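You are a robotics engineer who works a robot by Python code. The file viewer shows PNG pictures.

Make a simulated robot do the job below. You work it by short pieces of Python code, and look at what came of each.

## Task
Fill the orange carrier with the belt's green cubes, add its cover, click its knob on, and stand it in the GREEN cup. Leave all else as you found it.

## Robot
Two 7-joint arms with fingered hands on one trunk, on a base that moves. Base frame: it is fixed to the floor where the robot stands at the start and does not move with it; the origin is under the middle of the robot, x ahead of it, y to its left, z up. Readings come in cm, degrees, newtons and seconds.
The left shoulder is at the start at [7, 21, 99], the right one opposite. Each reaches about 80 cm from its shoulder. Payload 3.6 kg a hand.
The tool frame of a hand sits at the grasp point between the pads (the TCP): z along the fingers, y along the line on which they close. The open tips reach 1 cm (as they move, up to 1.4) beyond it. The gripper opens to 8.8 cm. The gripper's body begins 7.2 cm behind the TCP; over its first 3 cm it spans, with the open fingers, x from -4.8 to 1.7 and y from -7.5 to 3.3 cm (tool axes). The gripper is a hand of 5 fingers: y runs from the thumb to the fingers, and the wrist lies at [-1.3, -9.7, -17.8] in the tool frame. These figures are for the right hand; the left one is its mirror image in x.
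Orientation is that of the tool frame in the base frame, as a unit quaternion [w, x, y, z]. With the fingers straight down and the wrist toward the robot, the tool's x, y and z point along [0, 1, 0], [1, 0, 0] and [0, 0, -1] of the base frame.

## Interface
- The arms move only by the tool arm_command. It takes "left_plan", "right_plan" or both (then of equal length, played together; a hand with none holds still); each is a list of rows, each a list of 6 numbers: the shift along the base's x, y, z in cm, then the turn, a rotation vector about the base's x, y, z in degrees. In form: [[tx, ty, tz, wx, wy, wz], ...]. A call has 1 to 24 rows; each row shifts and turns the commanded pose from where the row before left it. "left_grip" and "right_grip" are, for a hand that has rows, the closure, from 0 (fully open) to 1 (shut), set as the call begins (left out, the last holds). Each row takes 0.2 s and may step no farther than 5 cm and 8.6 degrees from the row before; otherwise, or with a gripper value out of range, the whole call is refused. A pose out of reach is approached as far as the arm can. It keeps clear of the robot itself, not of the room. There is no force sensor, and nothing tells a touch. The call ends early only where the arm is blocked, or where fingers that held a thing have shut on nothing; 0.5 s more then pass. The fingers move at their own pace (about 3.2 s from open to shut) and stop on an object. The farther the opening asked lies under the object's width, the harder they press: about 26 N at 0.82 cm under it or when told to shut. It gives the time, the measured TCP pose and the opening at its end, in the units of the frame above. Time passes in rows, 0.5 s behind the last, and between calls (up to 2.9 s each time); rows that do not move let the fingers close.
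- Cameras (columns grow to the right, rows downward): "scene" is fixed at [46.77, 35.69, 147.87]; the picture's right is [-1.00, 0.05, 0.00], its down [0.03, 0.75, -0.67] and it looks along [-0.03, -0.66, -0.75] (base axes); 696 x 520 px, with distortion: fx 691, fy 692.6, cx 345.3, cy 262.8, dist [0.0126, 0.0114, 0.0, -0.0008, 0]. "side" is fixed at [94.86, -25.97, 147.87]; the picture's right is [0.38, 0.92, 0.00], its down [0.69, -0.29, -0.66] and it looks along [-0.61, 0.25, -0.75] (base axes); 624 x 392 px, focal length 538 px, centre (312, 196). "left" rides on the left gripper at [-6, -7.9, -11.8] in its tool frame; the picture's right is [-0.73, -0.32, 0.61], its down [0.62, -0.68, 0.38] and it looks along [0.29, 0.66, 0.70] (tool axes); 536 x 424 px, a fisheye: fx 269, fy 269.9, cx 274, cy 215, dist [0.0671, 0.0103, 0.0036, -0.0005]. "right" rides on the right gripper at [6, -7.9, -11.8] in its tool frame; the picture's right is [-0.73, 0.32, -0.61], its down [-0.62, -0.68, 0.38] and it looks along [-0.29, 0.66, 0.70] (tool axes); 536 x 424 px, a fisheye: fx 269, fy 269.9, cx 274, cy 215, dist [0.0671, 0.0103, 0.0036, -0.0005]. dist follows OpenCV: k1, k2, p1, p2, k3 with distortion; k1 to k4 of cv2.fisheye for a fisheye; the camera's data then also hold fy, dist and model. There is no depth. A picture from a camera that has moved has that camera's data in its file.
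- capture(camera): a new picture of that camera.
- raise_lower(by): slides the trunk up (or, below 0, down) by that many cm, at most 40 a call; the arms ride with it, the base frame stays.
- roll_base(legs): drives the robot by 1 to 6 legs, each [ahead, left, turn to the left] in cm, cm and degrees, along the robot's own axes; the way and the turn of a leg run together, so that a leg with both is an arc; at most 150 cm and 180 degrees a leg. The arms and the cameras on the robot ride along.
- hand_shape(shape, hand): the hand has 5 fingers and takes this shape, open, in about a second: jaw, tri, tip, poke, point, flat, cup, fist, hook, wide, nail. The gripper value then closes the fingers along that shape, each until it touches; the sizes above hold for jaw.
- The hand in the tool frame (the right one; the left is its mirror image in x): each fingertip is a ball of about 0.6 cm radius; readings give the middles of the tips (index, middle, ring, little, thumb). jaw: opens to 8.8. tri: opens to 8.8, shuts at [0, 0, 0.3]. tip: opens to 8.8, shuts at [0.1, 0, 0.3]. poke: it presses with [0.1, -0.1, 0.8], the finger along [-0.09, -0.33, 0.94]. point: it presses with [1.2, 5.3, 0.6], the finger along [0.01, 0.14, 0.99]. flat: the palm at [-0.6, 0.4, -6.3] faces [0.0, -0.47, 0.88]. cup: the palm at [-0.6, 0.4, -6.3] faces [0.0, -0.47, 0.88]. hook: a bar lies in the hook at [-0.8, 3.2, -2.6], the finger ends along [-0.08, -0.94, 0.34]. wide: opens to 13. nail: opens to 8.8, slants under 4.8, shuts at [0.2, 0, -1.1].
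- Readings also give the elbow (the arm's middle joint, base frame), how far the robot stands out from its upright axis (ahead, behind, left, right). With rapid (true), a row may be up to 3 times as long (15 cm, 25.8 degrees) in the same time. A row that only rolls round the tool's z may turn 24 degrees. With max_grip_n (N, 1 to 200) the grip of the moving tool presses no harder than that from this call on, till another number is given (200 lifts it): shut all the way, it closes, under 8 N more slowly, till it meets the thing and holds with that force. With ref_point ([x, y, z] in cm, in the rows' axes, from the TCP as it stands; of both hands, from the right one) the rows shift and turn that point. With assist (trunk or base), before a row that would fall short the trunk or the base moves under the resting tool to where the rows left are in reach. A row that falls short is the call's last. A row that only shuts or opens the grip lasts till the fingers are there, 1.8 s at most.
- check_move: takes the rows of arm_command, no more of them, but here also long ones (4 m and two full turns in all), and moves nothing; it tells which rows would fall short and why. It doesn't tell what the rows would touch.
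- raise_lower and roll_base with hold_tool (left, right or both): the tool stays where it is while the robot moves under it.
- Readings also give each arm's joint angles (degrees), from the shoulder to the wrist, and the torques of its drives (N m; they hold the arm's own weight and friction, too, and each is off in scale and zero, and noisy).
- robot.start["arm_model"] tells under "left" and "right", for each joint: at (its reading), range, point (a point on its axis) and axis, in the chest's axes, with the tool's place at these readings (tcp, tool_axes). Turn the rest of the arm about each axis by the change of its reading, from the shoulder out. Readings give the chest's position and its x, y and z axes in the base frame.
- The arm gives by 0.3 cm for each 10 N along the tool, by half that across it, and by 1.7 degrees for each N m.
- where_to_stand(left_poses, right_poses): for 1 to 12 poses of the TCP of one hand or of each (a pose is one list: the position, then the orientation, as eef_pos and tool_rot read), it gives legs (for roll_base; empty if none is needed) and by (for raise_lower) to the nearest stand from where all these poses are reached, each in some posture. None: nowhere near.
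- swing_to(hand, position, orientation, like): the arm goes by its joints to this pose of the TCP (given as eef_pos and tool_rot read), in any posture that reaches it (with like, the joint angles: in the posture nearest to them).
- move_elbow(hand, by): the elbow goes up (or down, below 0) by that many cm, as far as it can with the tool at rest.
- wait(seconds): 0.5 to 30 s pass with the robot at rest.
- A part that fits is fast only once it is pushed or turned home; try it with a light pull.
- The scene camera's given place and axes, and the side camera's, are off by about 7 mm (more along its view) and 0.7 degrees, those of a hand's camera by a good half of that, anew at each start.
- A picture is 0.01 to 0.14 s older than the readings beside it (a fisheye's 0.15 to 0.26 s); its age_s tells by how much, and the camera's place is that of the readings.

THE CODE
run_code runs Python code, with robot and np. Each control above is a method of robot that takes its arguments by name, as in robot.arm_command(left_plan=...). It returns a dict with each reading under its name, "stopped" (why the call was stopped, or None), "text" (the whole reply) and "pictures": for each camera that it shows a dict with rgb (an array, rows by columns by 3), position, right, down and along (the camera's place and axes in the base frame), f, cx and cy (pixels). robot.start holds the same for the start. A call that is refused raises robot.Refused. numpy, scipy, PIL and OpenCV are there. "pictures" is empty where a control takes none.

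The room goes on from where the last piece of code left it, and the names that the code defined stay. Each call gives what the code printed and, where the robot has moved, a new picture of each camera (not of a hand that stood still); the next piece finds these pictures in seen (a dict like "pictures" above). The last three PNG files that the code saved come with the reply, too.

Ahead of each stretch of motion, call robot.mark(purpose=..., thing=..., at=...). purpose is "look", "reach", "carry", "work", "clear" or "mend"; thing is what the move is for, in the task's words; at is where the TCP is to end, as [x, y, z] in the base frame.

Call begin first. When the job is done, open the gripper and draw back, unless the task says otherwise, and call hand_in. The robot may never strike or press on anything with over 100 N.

Request:
begin()

```text
The code runs in /workdir/runs/start0.
t: 0.0
left_eef_pos: [57.87, -0.84, 113.3]
left_tool_rot: [-0.001, 0.707, 0.707, 0.0]
left_opening: 8.75
left_shape: jaw
left_fingertips: [[-0.48, 4.83, 0.23], [0.9, 4.99, 0.31], [2.19, 4.96, 0.04], [3.65, 4.83, -1.52], [0.06, -5.02, 0.06]]
left_joint angles: [137.7, 3.0, -110.4, 53.7, 110.6, -80.8, 47.2]
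left_joint torques: [12.92, 2.46, 3.0, -3.9, -0.73, 0.57, 0.2]
left_elbow: [28.75, 19.97, 121.07]
right_eef_pos: [40.6, -39.85, 83.5]
right_tool_rot: [-0.001, 0.707, 0.708, 0.001]
right_opening: 8.78
right_shape: jaw
right_fingertips: [[0.45, 4.91, 0.16], [-0.88, 5.04, 0.26], [-2.27, 5.03, 0.03], [-3.6, 4.86, -1.54], [-0.05, -4.98, 0.06]]
right_joint angles: [7.7, 130.7, -29.5, 128.9, 84.8, -19.5, 42.4]
right_joint torques: [5.49, 12.64, 5.84, -1.3, -0.06, 0.26, 0.12]
right_elbow: [7.27, -45.25, 118.1]
trunk travel left (down, up): [-52.6, 41.4]
robot x, y, heading: [0.11, -0.18, -0.1]
stands out: [64.3, 26.7, 27.4, 52.6]
chest position: [0.35, -0.12, 99.02]
chest axes: [[1.0, 0.0, -0.0022], [0.0, 1.0, 0.0015], [0.0022, -0.0015, 1.0]]
at 0 s; pictures: scene, right, left, side
```

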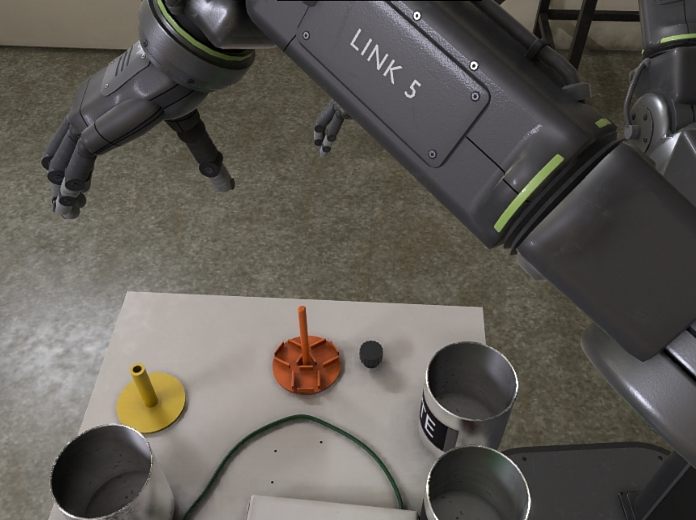

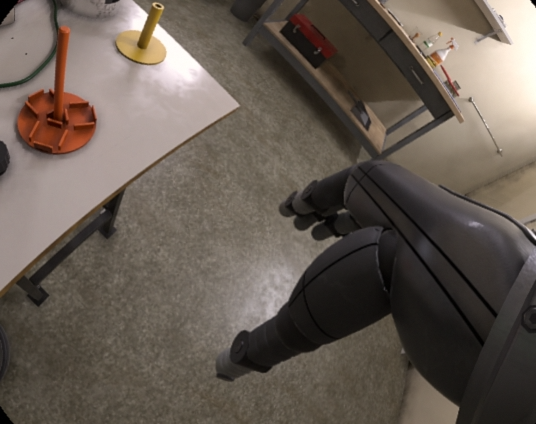

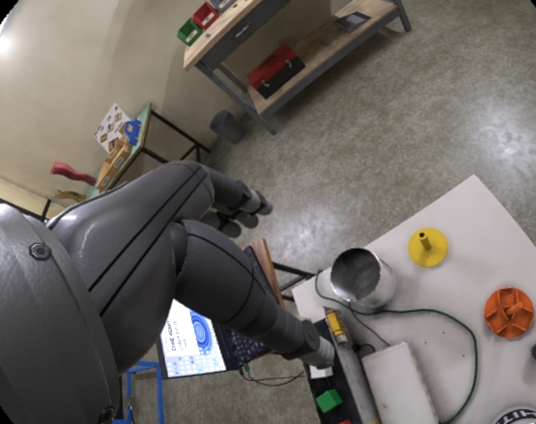

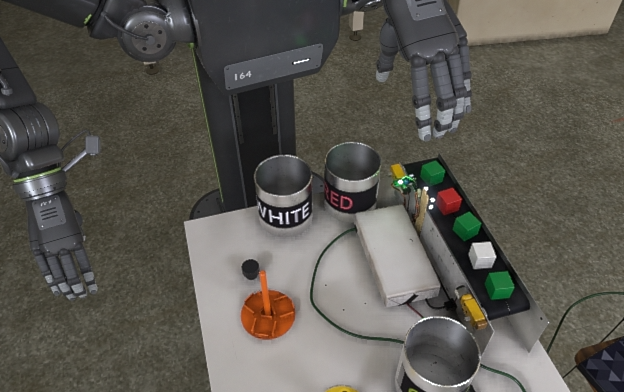

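```python
import numpy as np, cv2, json
from PIL import Image
S=robot.start
print({k:(v if k not in('pictures','text') else '...') for k,v in S.items()})
P0=S['pictures']
for c,p in P0.items():
    print(c,{k:(v if k!='rgb' else v.shape) for k,v in p.items()})
def crop(p,box,name,sc=4):
    im=Image.fromarray(np.asarray(p['rgb']).astype(np.uint8)).crop(box)
    im=im.resize((im.width*sc,im.height*sc),Image.BICUBIC); im.save(name)
crop(P0['side'],(170,120,570,392),'a.png',3)
crop(P0['scene'],(30,270,560,520),'b.png',2)
crop(P0['left'],(270,180,536,424),'c.png',4)
```

```text
{'stopped': None, 'text': '...', 't': 0.0, 'left_eef_pos': [57.87, -0.84, 113.3], 'left_tool_rot': [-0.001, 0.707, 0.707, 0.0], 'left_opening': 8.75, 'left_shape': 'jaw', 'left_fingertips': [[-0.48, 4.83, 0.23], [0.9, 4.99, 0.31], [2.19, 4.96, 0.04], [3.65, 4.83, -1.52], [0.06, -5.02, 0.06]], 'left_joint angles': [137.7, 3.0, -110.4, 53.7, 110.6, -80.8, 47.2], 'left_joint torques': [12.92, 2.46, 3.0, -3.9, -0.73, 0.57, 0.2], 'left_elbow': [28.75, 19.97, 121.07], 'right_eef_pos': [40.6, -39.85, 83.5], 'right_tool_rot': [-0.001, 0.707, 0.708, 0.001], 'right_opening': 8.78, 'right_shape': 'jaw', 'right_fingertips': [[0.45, 4.91, 0.16], [-0.88, 5.04, 0.26], [-2.27, 5.03, 0.03], [-3.6, 4.86, -1.54], [-0.05, -4.98, 0.06]], 'right_joint angles': [7.7, 130.7, -29.5, 128.9, 84.8, -19.5, 42.4], 'right_joint torques': [5.49, 12.64, 5.84, -1.3, -0.06, 0.26, 0.12], 'right_elbow': [7.27, -45.25, 118.1], 'trunk travel left (down, up)': [-52.6, 41.4], 'robot x, y, heading': [0.11, -0.18, -0.1], 'stands out': [64.3, 26.7, 27.4, 52.6], 'chest position': [0.35, -0.12, 99.02], 'chest axes': [[1.0, 0.0, -0.0022], [0.0, 1.0, 0.0015], [0.0022, -0.0015, 1.0]], 'pictures': '...', 'arm_model': {'left': {'at': [137.74, 3.0, -110.44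, 53.74, 110.58, -80.77, 47.16], 'range': [[-66.0, 170.0], [-23.0, 147.0], [-147.0, 147.0], [2.0, 144.0], [-164.0, 164.0], [-81.0, 81.0], [-172.0, 172.0]], 'point': [[6.78, 14.38, 0.01], [6.78, 21.18, 0.0], [12.95, 21.67, 6.81], [28.19, 20.09, 22.14], [35.14, 15.09, 26.82], [47.65, 0.76, 32.35], [50.97, 0.76, 27.97]], 'axis': [[0.0, -1.0, 0.0015], [-0.7416, 0.001, 0.6709], [-0.67, -0.0534, -0.7405], [0.6826, 0.3478, -0.6427], [-0.6316, 0.7232, -0.2794], [-0.5842, -0.6808, -0.4419], [-0.6045, 0.0016, 0.7966]], 'slides': [False, False, False, False, False, False, False], 'tcp': [57.4, -0.53, 14.61], 'tool_axes': [[0.0001, 1.0, -0.002], [1.0, -0.0001, 0.0033], [0.0033, -0.002, -1.0]]}, 'right': {'at': [7.73, 130.73, -29.54, 128.94, 84.85, -19.54, 42.43], 'range': [[-66.0, 170.0], [-23.0, 147.0], [-147.0, 147.0], [2.0, 144.0], [-164.0, 164.0], [-81.0, 81.0], [-172.0, 172.0]], 'point': [[6.78, -14.09, 0.05], [6.78, -20.88, 0.06], [5.96, -27.85, 6.02], [6.71, -45.04, 19.19], [15.31, -45.24, 14.59], [30.48, -40.78, 2.67], [33.81, -40.79, -1.71]], 'axis': [[0.0, -1.0, 0.0015], [-0.9906, -0.0002, -0.1366], [-0.0891, -0.7568, 0.6475], [0.3984, 0.5687, 0.7196], [0.766, 0.2251, -0.6021], [0.5382, -0.7368, 0.4092], [0.6044, -0.001, -0.7967]], 'slides': [False, False, False, False, False, False, False], 'tcp': [40.23, -39.55, -15.09], 'tool_axes': [[-0.0009, 1.0, -0.002], [1.0, 0.0009, 0.0032], [0.0032, -0.002, -1.0]]}}}
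scene {'position': array([ 46.77,  35.69, 147.87]), 'right': array([-0.999 ,  0.0451,  0.    ]), 'down': array([ 0.0337,  0.7461, -0.665 ]), 'along': array([-0.03  , -0.6644, -0.7468]), 'f': 691.0, 'cx': 345.3, 'cy': 262.8, 'fy': 692.6, 'dist': array([ 0.0126,  0.0114,  0.    , -0.0008,  0.    ]), 'model': 'radial', 'age_s': 0.049, 'rgb': (520, 696, 3)}
right {'position': array([ 32.85, -33.78,  95.3 ]), 'right': array([ 0.3234, -0.726 ,  0.6068]), 'down': array([-0.6804, -0.6241, -0.384 ]), 'along': array([ 0.6575, -0.2887, -0.6959]), 'f': 269.0, 'cx': 274.0, 'cy': 215.0, 'fy': 269.9, 'dist': array([ 0.0671,  0.0103,  0.0036, -0.0005]), 'model': 'fisheye', 'age_s': 0.233, 'rgb': (424, 536, 3)}
left {'position': array([ 50.03,  -7.  , 125.05]), 'right': array([-0.3232, -0.7247, -0.6086]), 'down': array([-0.6817,  0.6243, -0.3814]), 'along': array([ 0.6564,  0.2916, -0.6958]), 'f': 269.0, 'cx': 274.0, 'cy': 215.0, 'fy': 269.9, 'dist': array([ 0.0671,  0.0103,  0.0036, -0.0005]), 'model': 'fisheye', 'age_s': 0.202, 'rgb': (424, 536, 3)}
side {'position': array([ 94.86, -25.97, 147.87]), 'right': array([0.3813, 0.9244, 0.    ]), 'down': array([ 0.6911, -0.2851, -0.6641]), 'along': array([-0.614 ,  0.2532, -0.7476]), 'f': 538.5, 'cx': 312.0, 'cy': 196.0, 'age_s': 0.042, 'rgb': (392, 624, 3)}
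at 0 s; pictures: a.png, b.png, c.png
```

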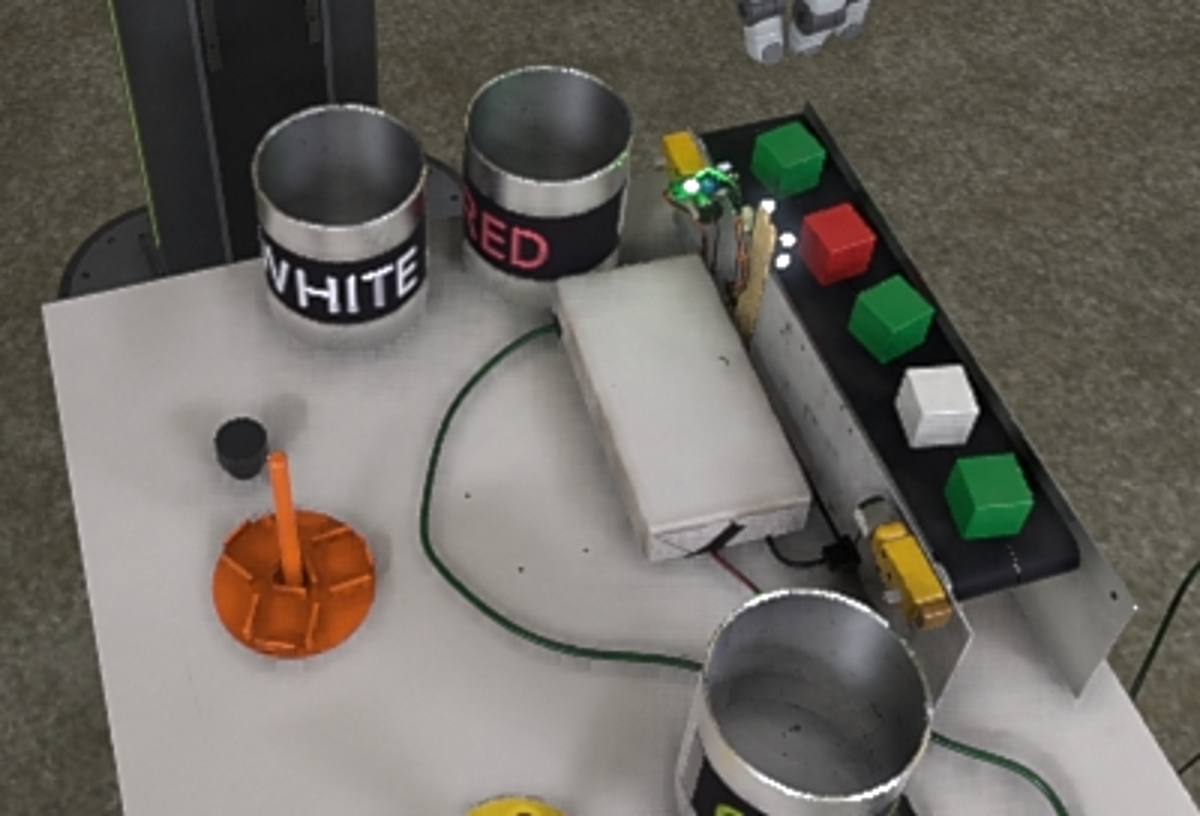

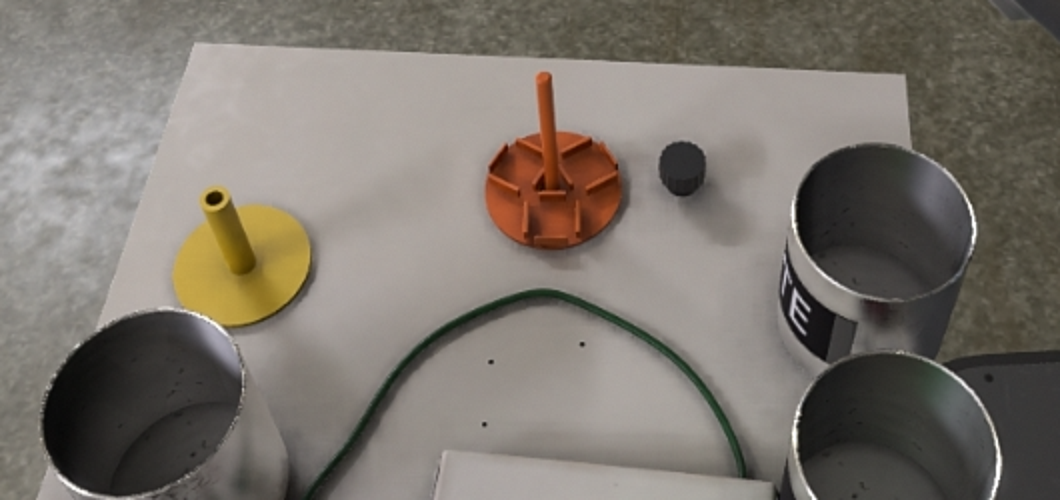

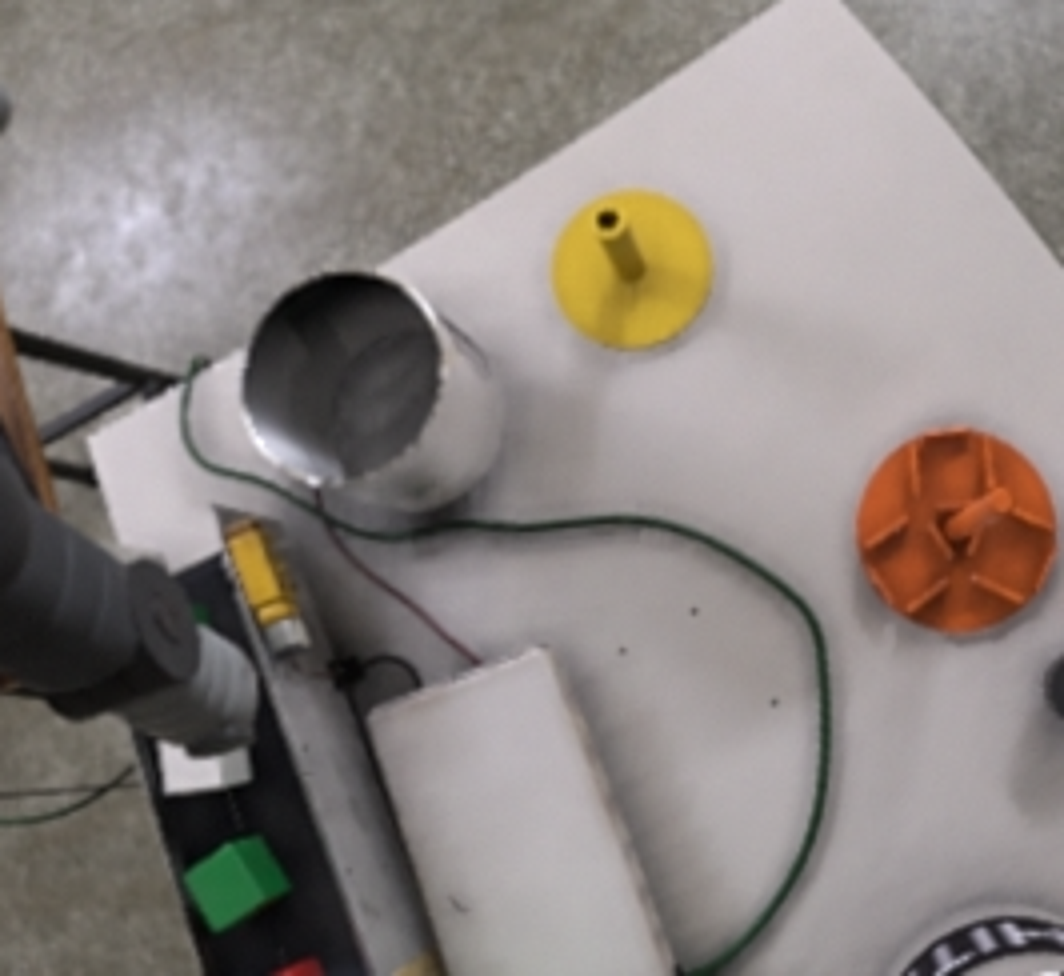

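```python
def cap(c,n=1):
    ims=[]
    for i in range(n):
        r=robot.capture(camera=c)
        p=r['pictures'][c]
        ims.append(np.asarray(p['rgb']).astype(float))
    p=dict(p); p['rgb']=np.mean(ims,0); p['t']=r.get('t')
    return p
A0={c:cap(c,6) for c in ['scene','side','left','right']}
for c in A0: print(c,A0[c]['t'],np.abs(A0[c]['rgb']-P0[c]['rgb']).mean(),A0[c]['position'])
def crop(p,box,name,sc=4,gam=1.0):
    a=np.asarray(p['rgb']).astype(float)
    a=255*(a/255)**gam
    a=a[box[1]:box[3],box[0]:box[2]]
    a=cv2.resize(a,None,fx=sc,fy=sc,interpolation=cv2.INTER_CUBIC)
    Image.fromarray(np.clip(a,0,255).astype(np.uint8)).save(name)
crop(A0['scene'],(265,298,395,402),'a.png',8)
crop(A0['right'],(0,0,180,180),'b.png',6)
crop(A0['side'],(380,140,560,350),'c.png',5,0.7)
```

```text
scene None 0.6852042194714608 [ 46.77  35.69 147.87]
side None 0.6965330469794756 [ 94.86 -25.97 147.87]
left None 6.576335353499796 [ 50.03  -7.   125.05]
right None 2.157347842157139 [ 32.85 -33.78  95.3 ]
at 0 s; pictures: a.png, b.png, c.png
```

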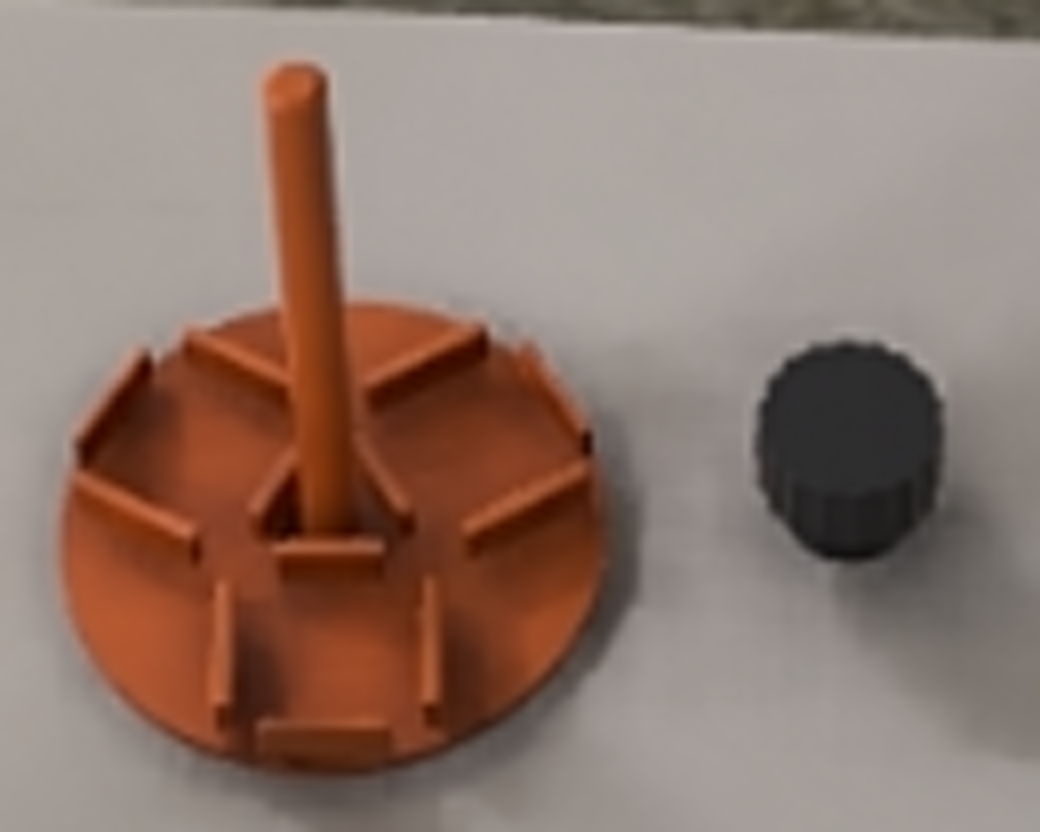

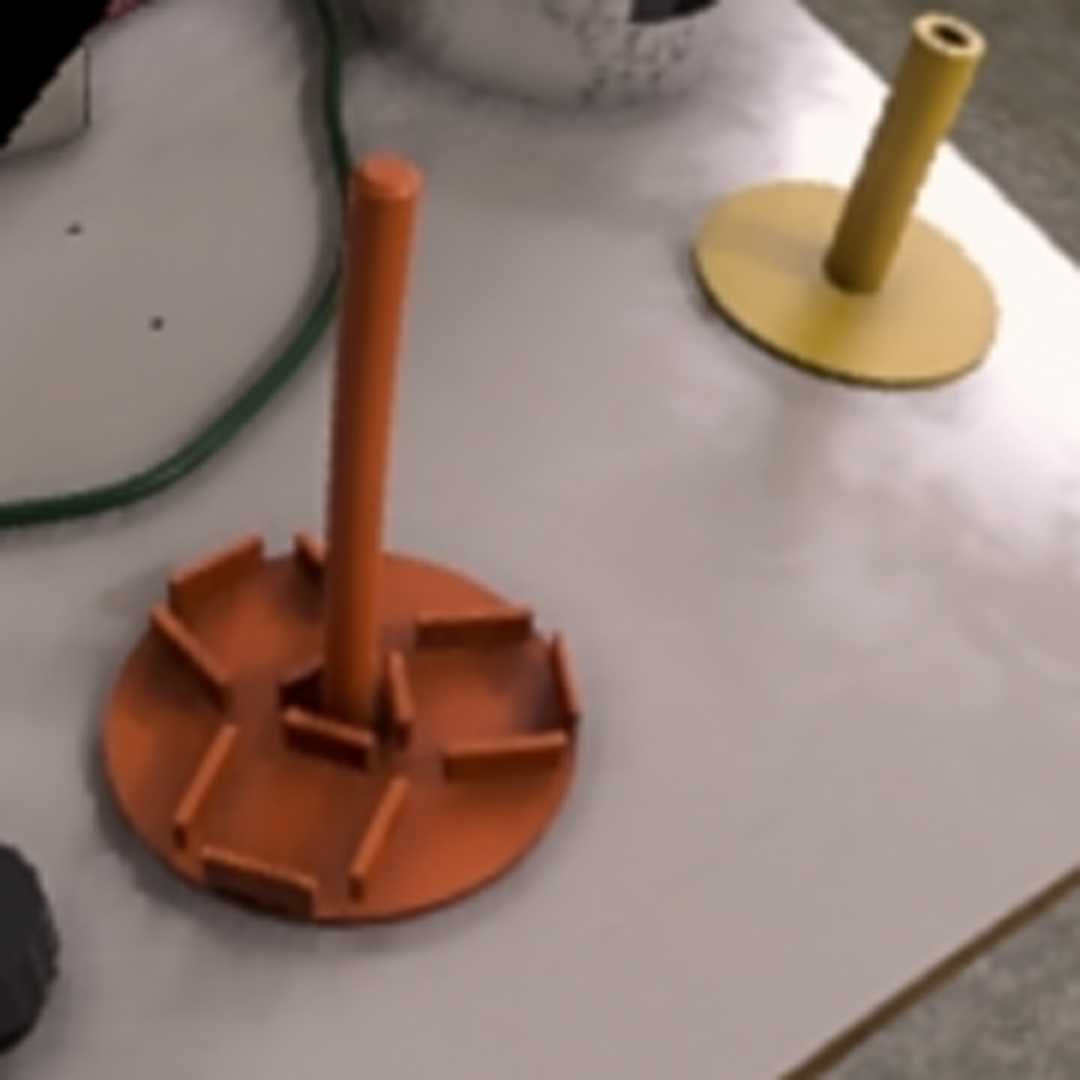

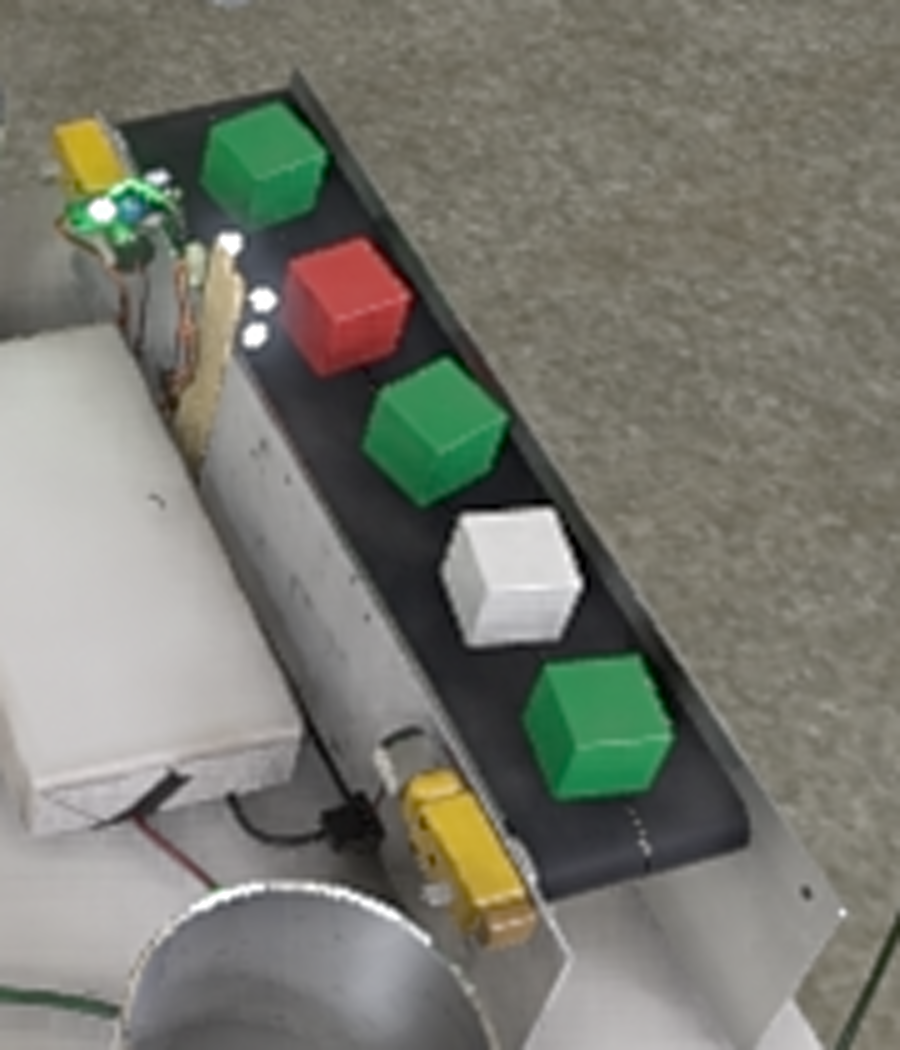

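```python
from scipy.spatial.transform import Rotation as Rot
from scipy.optimize import least_squares
def camR(p):
    R=np.array([p['right'],p['down'],p['along']],float).T
    u,s,vt=np.linalg.svd(R); return u@vt
def proj(p,X):
    X=np.atleast_2d(np.array(X,float)); Y=(X-p['position'])@camR(p)
    f=p['f']; fy=p.get('fy',f); m=p.get('model')
    if m=='fisheye':
        r=np.hypot(Y[:,0],Y[:,1]); th=np.arctan2(r,Y[:,2]); k=p['dist']
        td=th*(1+k[0]*th**2+k[1]*th**4+k[2]*th**6+k[3]*th**8)
        x=Y[:,0]/np.maximum(r,1e-9)*td; y=Y[:,1]/np.maximum(r,1e-9)*td
    else:
        x=Y[:,0]/Y[:,2]; y=Y[:,1]/Y[:,2]
        if m=='radial':
            k1,k2,p1,p2,k3=p['dist']; r2=x*x+y*y; d=1+k1*r2+k2*r2**2+k3*r2**3
            x,y=x*d+2*p1*x*y+p2*(r2+2*x*x), y*d+p1*(r2+2*y*y)+2*p2*x*y
    return np.stack([p['cx']+f*x,p['cy']+fy*y],1)
def ray(p,uv):
    uv=np.atleast_2d(np.array(uv,float)); f=p['f']; fy=p.get('fy',f); m=p.get('model')
    x=(uv[:,0]-p['cx'])/f; y=(uv[:,1]-p['cy'])/fy
    if m=='fisheye':
        td=np.hypot(x,y); th=td.copy(); k=p['dist']
        for i in range(30): th=td/(1+k[0]*th**2+k[1]*th**4+k[2]*th**6+k[3]*th**8)
        d=np.stack([x/np.maximum(td,1e-9)*np.sin(th),y/np.maximum(td,1e-9)*np.sin(th),np.cos(th)],1)
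    else:
        if m=='radial':
            q=cv2.undistortPoints(np.stack([x,y],1)[:,None,:],np.eye(3),np.array(p['dist'],float))[:,0]; x,y=q[:,0],q[:,1]
        d=np.stack([x,y,np.ones_like(x)],1); d/=np.linalg.norm(d,axis=1)[:,None]
    return d@camR(p).T
def onz(p,uv,z):
    d=ray(p,uv); t=(z-p['position'][2])/d[:,2]; return p['position']+d*t[:,None]
def tri(obs):
    A=np.zeros((3,3)); b=np.zeros(3)
    for p,uv in obs:
        d=ray(p,uv)[0]; M=np.eye(3)-np.outer(d,d); A+=M; b+=M@p['position']
    X=np.linalg.solve(A,b)
    return X,[np.round(proj(p,X)[0]-uv,1) for p,uv in obs]
def dark(p,uv,r=3):
    g=p['rgb'].mean(2); u,v=int(round(uv[0])),int(round(uv[1]))
    for it in range(2):
        w=g[v-r:v+r+1,u-r:u+r+1]; w=np.clip(np.median(w)-w-4,0,None)
        yy,xx=np.mgrid[v-r:v+r+1,u-r:u+r+1]; c=np.array([(xx*w).sum(),(yy*w).sum()])/w.sum()
        u,v=int(round(c[0])),int(round(c[1]))
    return c
np.set_printoptions(precision=2,suppress=True,linewidth=150)
dots={'d1':{'scene':(321,442),'side':(326,285),'left':(463.5,355.5)},
      'd2':{'scene':(275.5,451),'side':(343.6,309.6),'left':(443.6,332.7),'right':(26,54)},
      'd3':{'scene':(272,482),'side':(365.3,303.3),'left':(425.7,342.7),'right':(12,38)}}
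OBS={}
for k,v in dots.items():
    OBS[k]={c:dark(A0[c],uv) for c,uv in v.items()}
    print(k,OBS[k],tri([(A0[c],uv) for c,uv in OBS[k].items()]))
def zoom(p,box,sc=8,gam=1.0,pts=None,lines=None,grid=10):
    a=np.asarray(p['rgb']).astype(float); a=255*(a/255)**gam
    box=[int(round(b)) for b in box]
    pad=200; a=np.pad(a,((pad,pad),(pad,pad),(0,0)))
    a=a[box[1]+pad:box[3]+pad,box[0]+pad:box[2]+pad]
    a=np.clip(cv2.resize(a,None,fx=sc,fy=sc,interpolation=cv2.INTER_CUBIC),0,255).astype(np.uint8).copy()
    T=lambda q:((q[0]-box[0]+.5)*sc-.5,(q[1]-box[1]+.5)*sc-.5)
    if grid:
        for u in range(-(-box[0]//grid)*grid,box[2],grid):
            x=int(round(T((u,0))[0])); cv2.line(a,(x,0),(x,8),(0,255,255),1); cv2.putText(a,str(u),(x-12,20),0,.38,(0,255,255),1)
            for v in range(-(-box[1]//grid)*grid,box[3],grid):
                y=int(round(T((0,v))[1])); a[max(y-1,0):y+1,max(x-1,0):x+1]=(0,255,255)
        for v in range(-(-box[1]//grid)*grid,box[3],grid):
            y=int(round(T((0,v))[1])); cv2.line(a,(0,y),(8,y),(0,255,255),1); cv2.putText(a,str(v),(10,y+4),0,.38,(0,255,255),1)
    if lines is not None:
        for L in lines:
            q=np.array([T(x) for x in L]); cv2.polylines(a,[np.round(q*16).astype(np.int32)],False,(80,160,255),1,cv2.LINE_AA,4)
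    if pts is not None:
        for q in pts:
            x,y=T(q); cv2.circle(a,(int(round(x*16)),int(round(y*16))),32,(255,0,255),-1,cv2.LINE_AA,4)
    return a
def save(a,name): Image.fromarray(a).save(name)
def tile(ims,nc):
    h=max(i.shape[0] for i in ims); w=max(i.shape[1] for i in ims); nr=-(-len(ims)//nc)
    o=np.zeros((nr*(h+4),nc*(w+4),3),np.uint8)
    for k,i in enumerate(ims): o[(k//nc)*(h+4):(k//nc)*(h+4)+i.shape[0],(k%nc)*(w+4):(k%nc)*(w+4)+i.shape[1]]=i
    return o
def around(p,uv,r=15,sc=10,**k): 
    u,v=int(round(uv[0])),int(round(uv[1])); return zoom(p,(u-r,v-r,u+r,v+r),sc,**k)
L=[('scene',(127,291)),('left',(473,175)),('right',(239,106)),('scene',(482,307)),('side',(184,222)),
   ('scene',(302,308)),('side',(263,273)),('left',(520,305)),('right',(64,29)),
   ('scene',(138,369)),('left',(422,235)),('right',(158,6)),
   ('scene',(252,495)),('left',(406,342)),('side',(385,297)),('right',(14,4))]
save(tile([around(A0[c],uv) for c,uv in L],4),'a.png')
```

```text
d1 {'scene': array([320.66, 441.72]), 'side': array([325.29, 285.03]), 'left': array([463.16, 355.13])} (array([48.03, -4.88, 67.71]), [array([-0. ,  5.5]), array([-3.9, -3.9]), array([-1.4, -4.1])])
d2 {'scene': array([275.05, 450.55]), 'side': array([343.17, 309.37]), 'left': array([443.11, 332.38]), 'right': array([25.72, 53.47])} (array([53.33, -3.95, 66.96]), [array([3.6, 8.2]), array([-4.6, -3.1]), array([-0.7, -2.5]), array([ 5.1, -2.5])])
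d3 {'scene': array([271.8 , 481.78]), 'side': array([364.87, 302.99]), 'left': array([425.15, 342.3 ]), 'right': array([11.95, 37.73])} (array([53.63,  0.02, 66.93]), [array([3.6, 7.9]), array([-4.4, -3. ]), array([-0.8, -2.5]), array([ 4.8, -2.1])])
at 0 s; pictures: a.png
```

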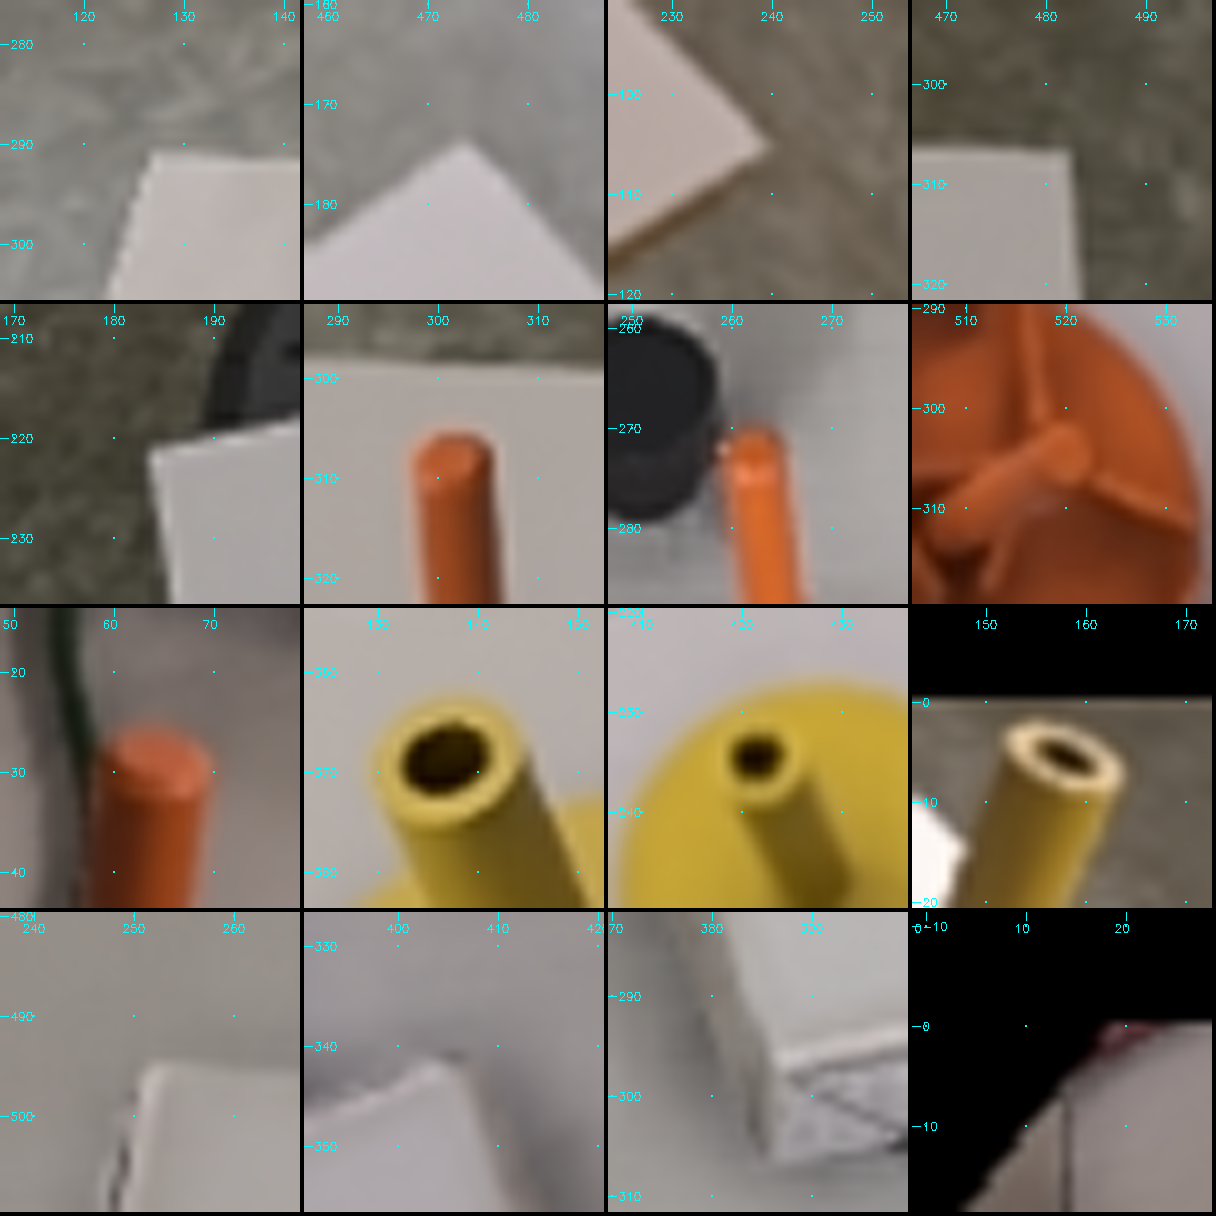

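```python
def Rq(q): return Rot.from_quat([q[1],q[2],q[3],q[0]]).as_matrix()
def qR(R):
    q=Rot.from_matrix(R).as_quat(); return [float(q[3]),float(q[0]),float(q[1]),float(q[2])]
def pose(s,h): return np.array(s[h+'_eef_pos'],float),Rq(s[h+'_tool_rot'])
def tips(s,h):
    t,R=pose(s,h); return t+np.array(s[h+'_fingertips'])@R.T
TL,TR=tips(S,'left'),tips(S,'right')
ims=[zoom(A0['scene'],(30,120,250,230),5,.7,pts=proj(A0['scene'],TL)),
     zoom(A0['side'],(360,40,490,150),5,.7,pts=proj(A0['side'],TL))]
save(tile(ims,1),'a.png')
ims=[zoom(A0['scene'],(300,95,360,165),8,.7,pts=proj(A0['scene'],TR)),
     zoom(A0['side'],(30,235,110,305),8,.7,pts=proj(A0['side'],TR))]
save(tile(ims,2),'b.png')
ims=[zoom(A0['right'],(200,170,380,400),4,.7,pts=proj(A0['right'],TR)),
     zoom(A0['left'],(180,160,350,390),4,.7,pts=proj(A0['left'],TL))]
save(tile(ims,2),'c.png')
```

```text
at 0 s; pictures: a.png, b.png, c.png
```

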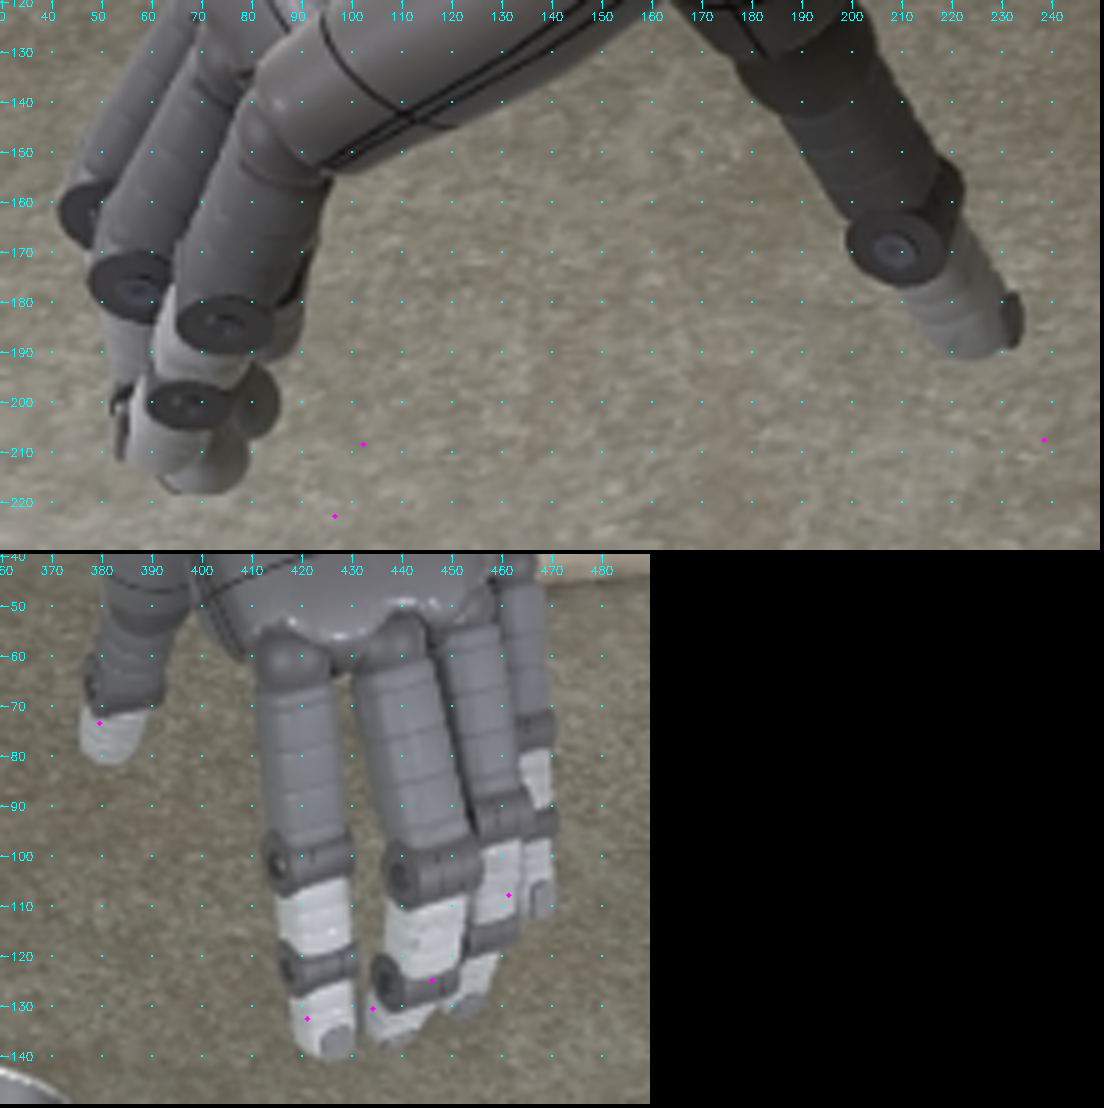

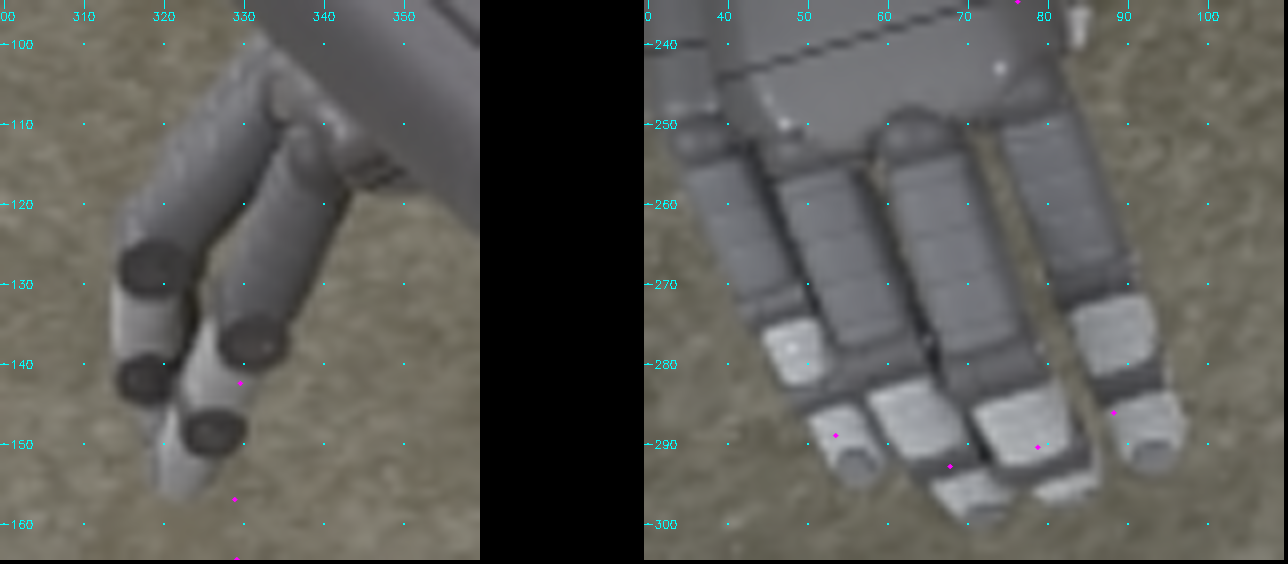

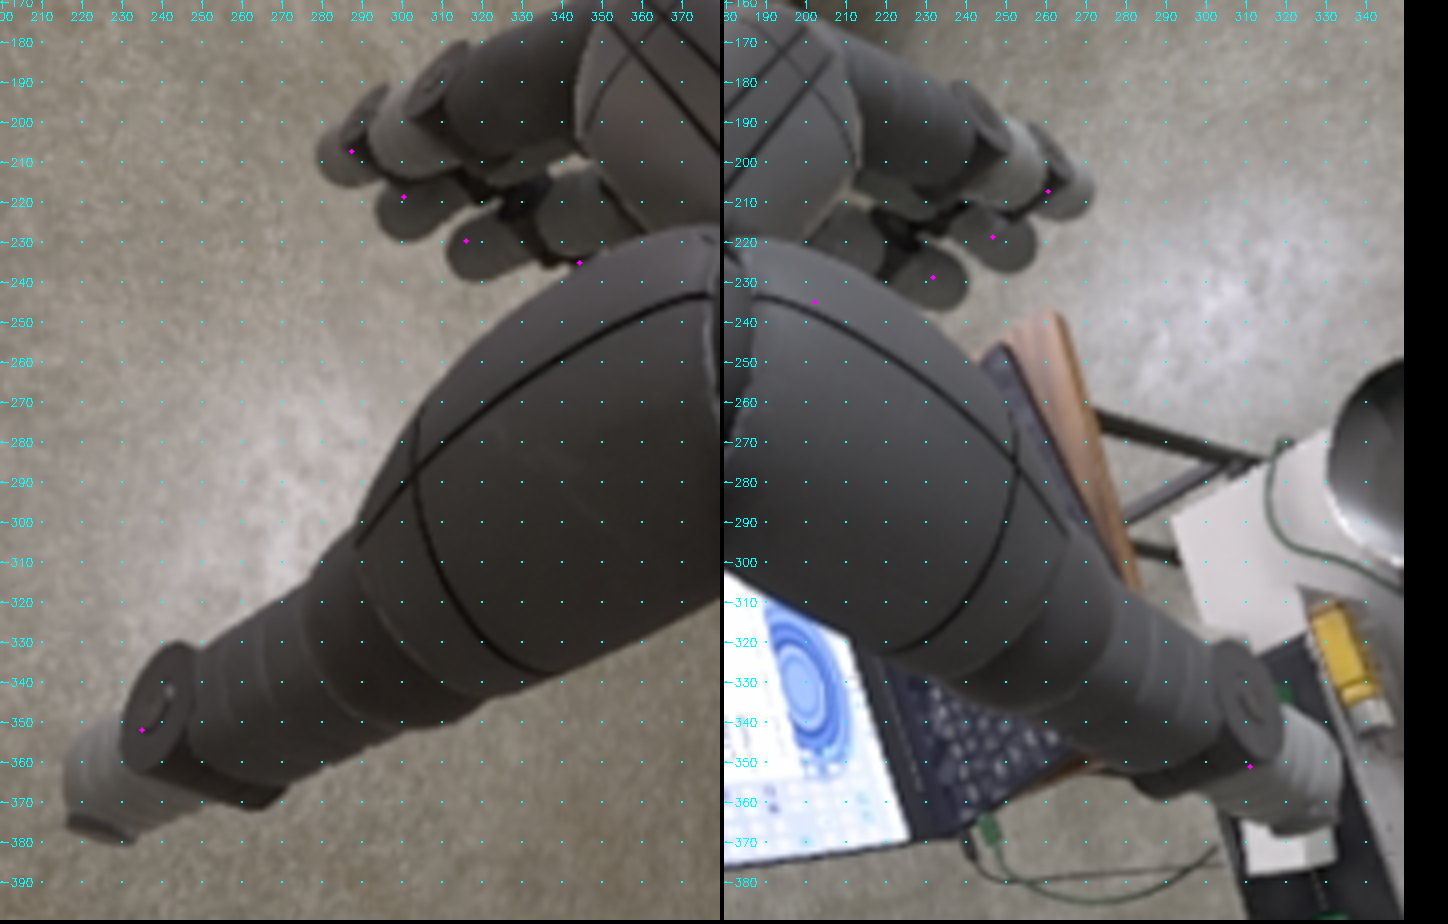

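```python
print(proj(A0['scene'],TL),proj(A0['scene'],TR))
save(zoom(A0['left'],(285,265,415,424),7,.7),'a.png')
save(zoom(A0['side'],(440,200,560,360),7,.7),'b.png')
save(zoom(A0['side'],(380,145,480,245),10,.7),'c.png')
```

```text
[[102.16 208.39]
 [ 96.52 222.76]
 [ 92.3  233.12]
 [ 83.45 232.41]
 [238.34 207.54]] [[330.3  169.98]
 [329.11 164.45]
 [328.85 156.94]
 [329.55 142.42]
 [399.42 165.02]]
at 0 s; pictures: a.png, b.png, c.png
```

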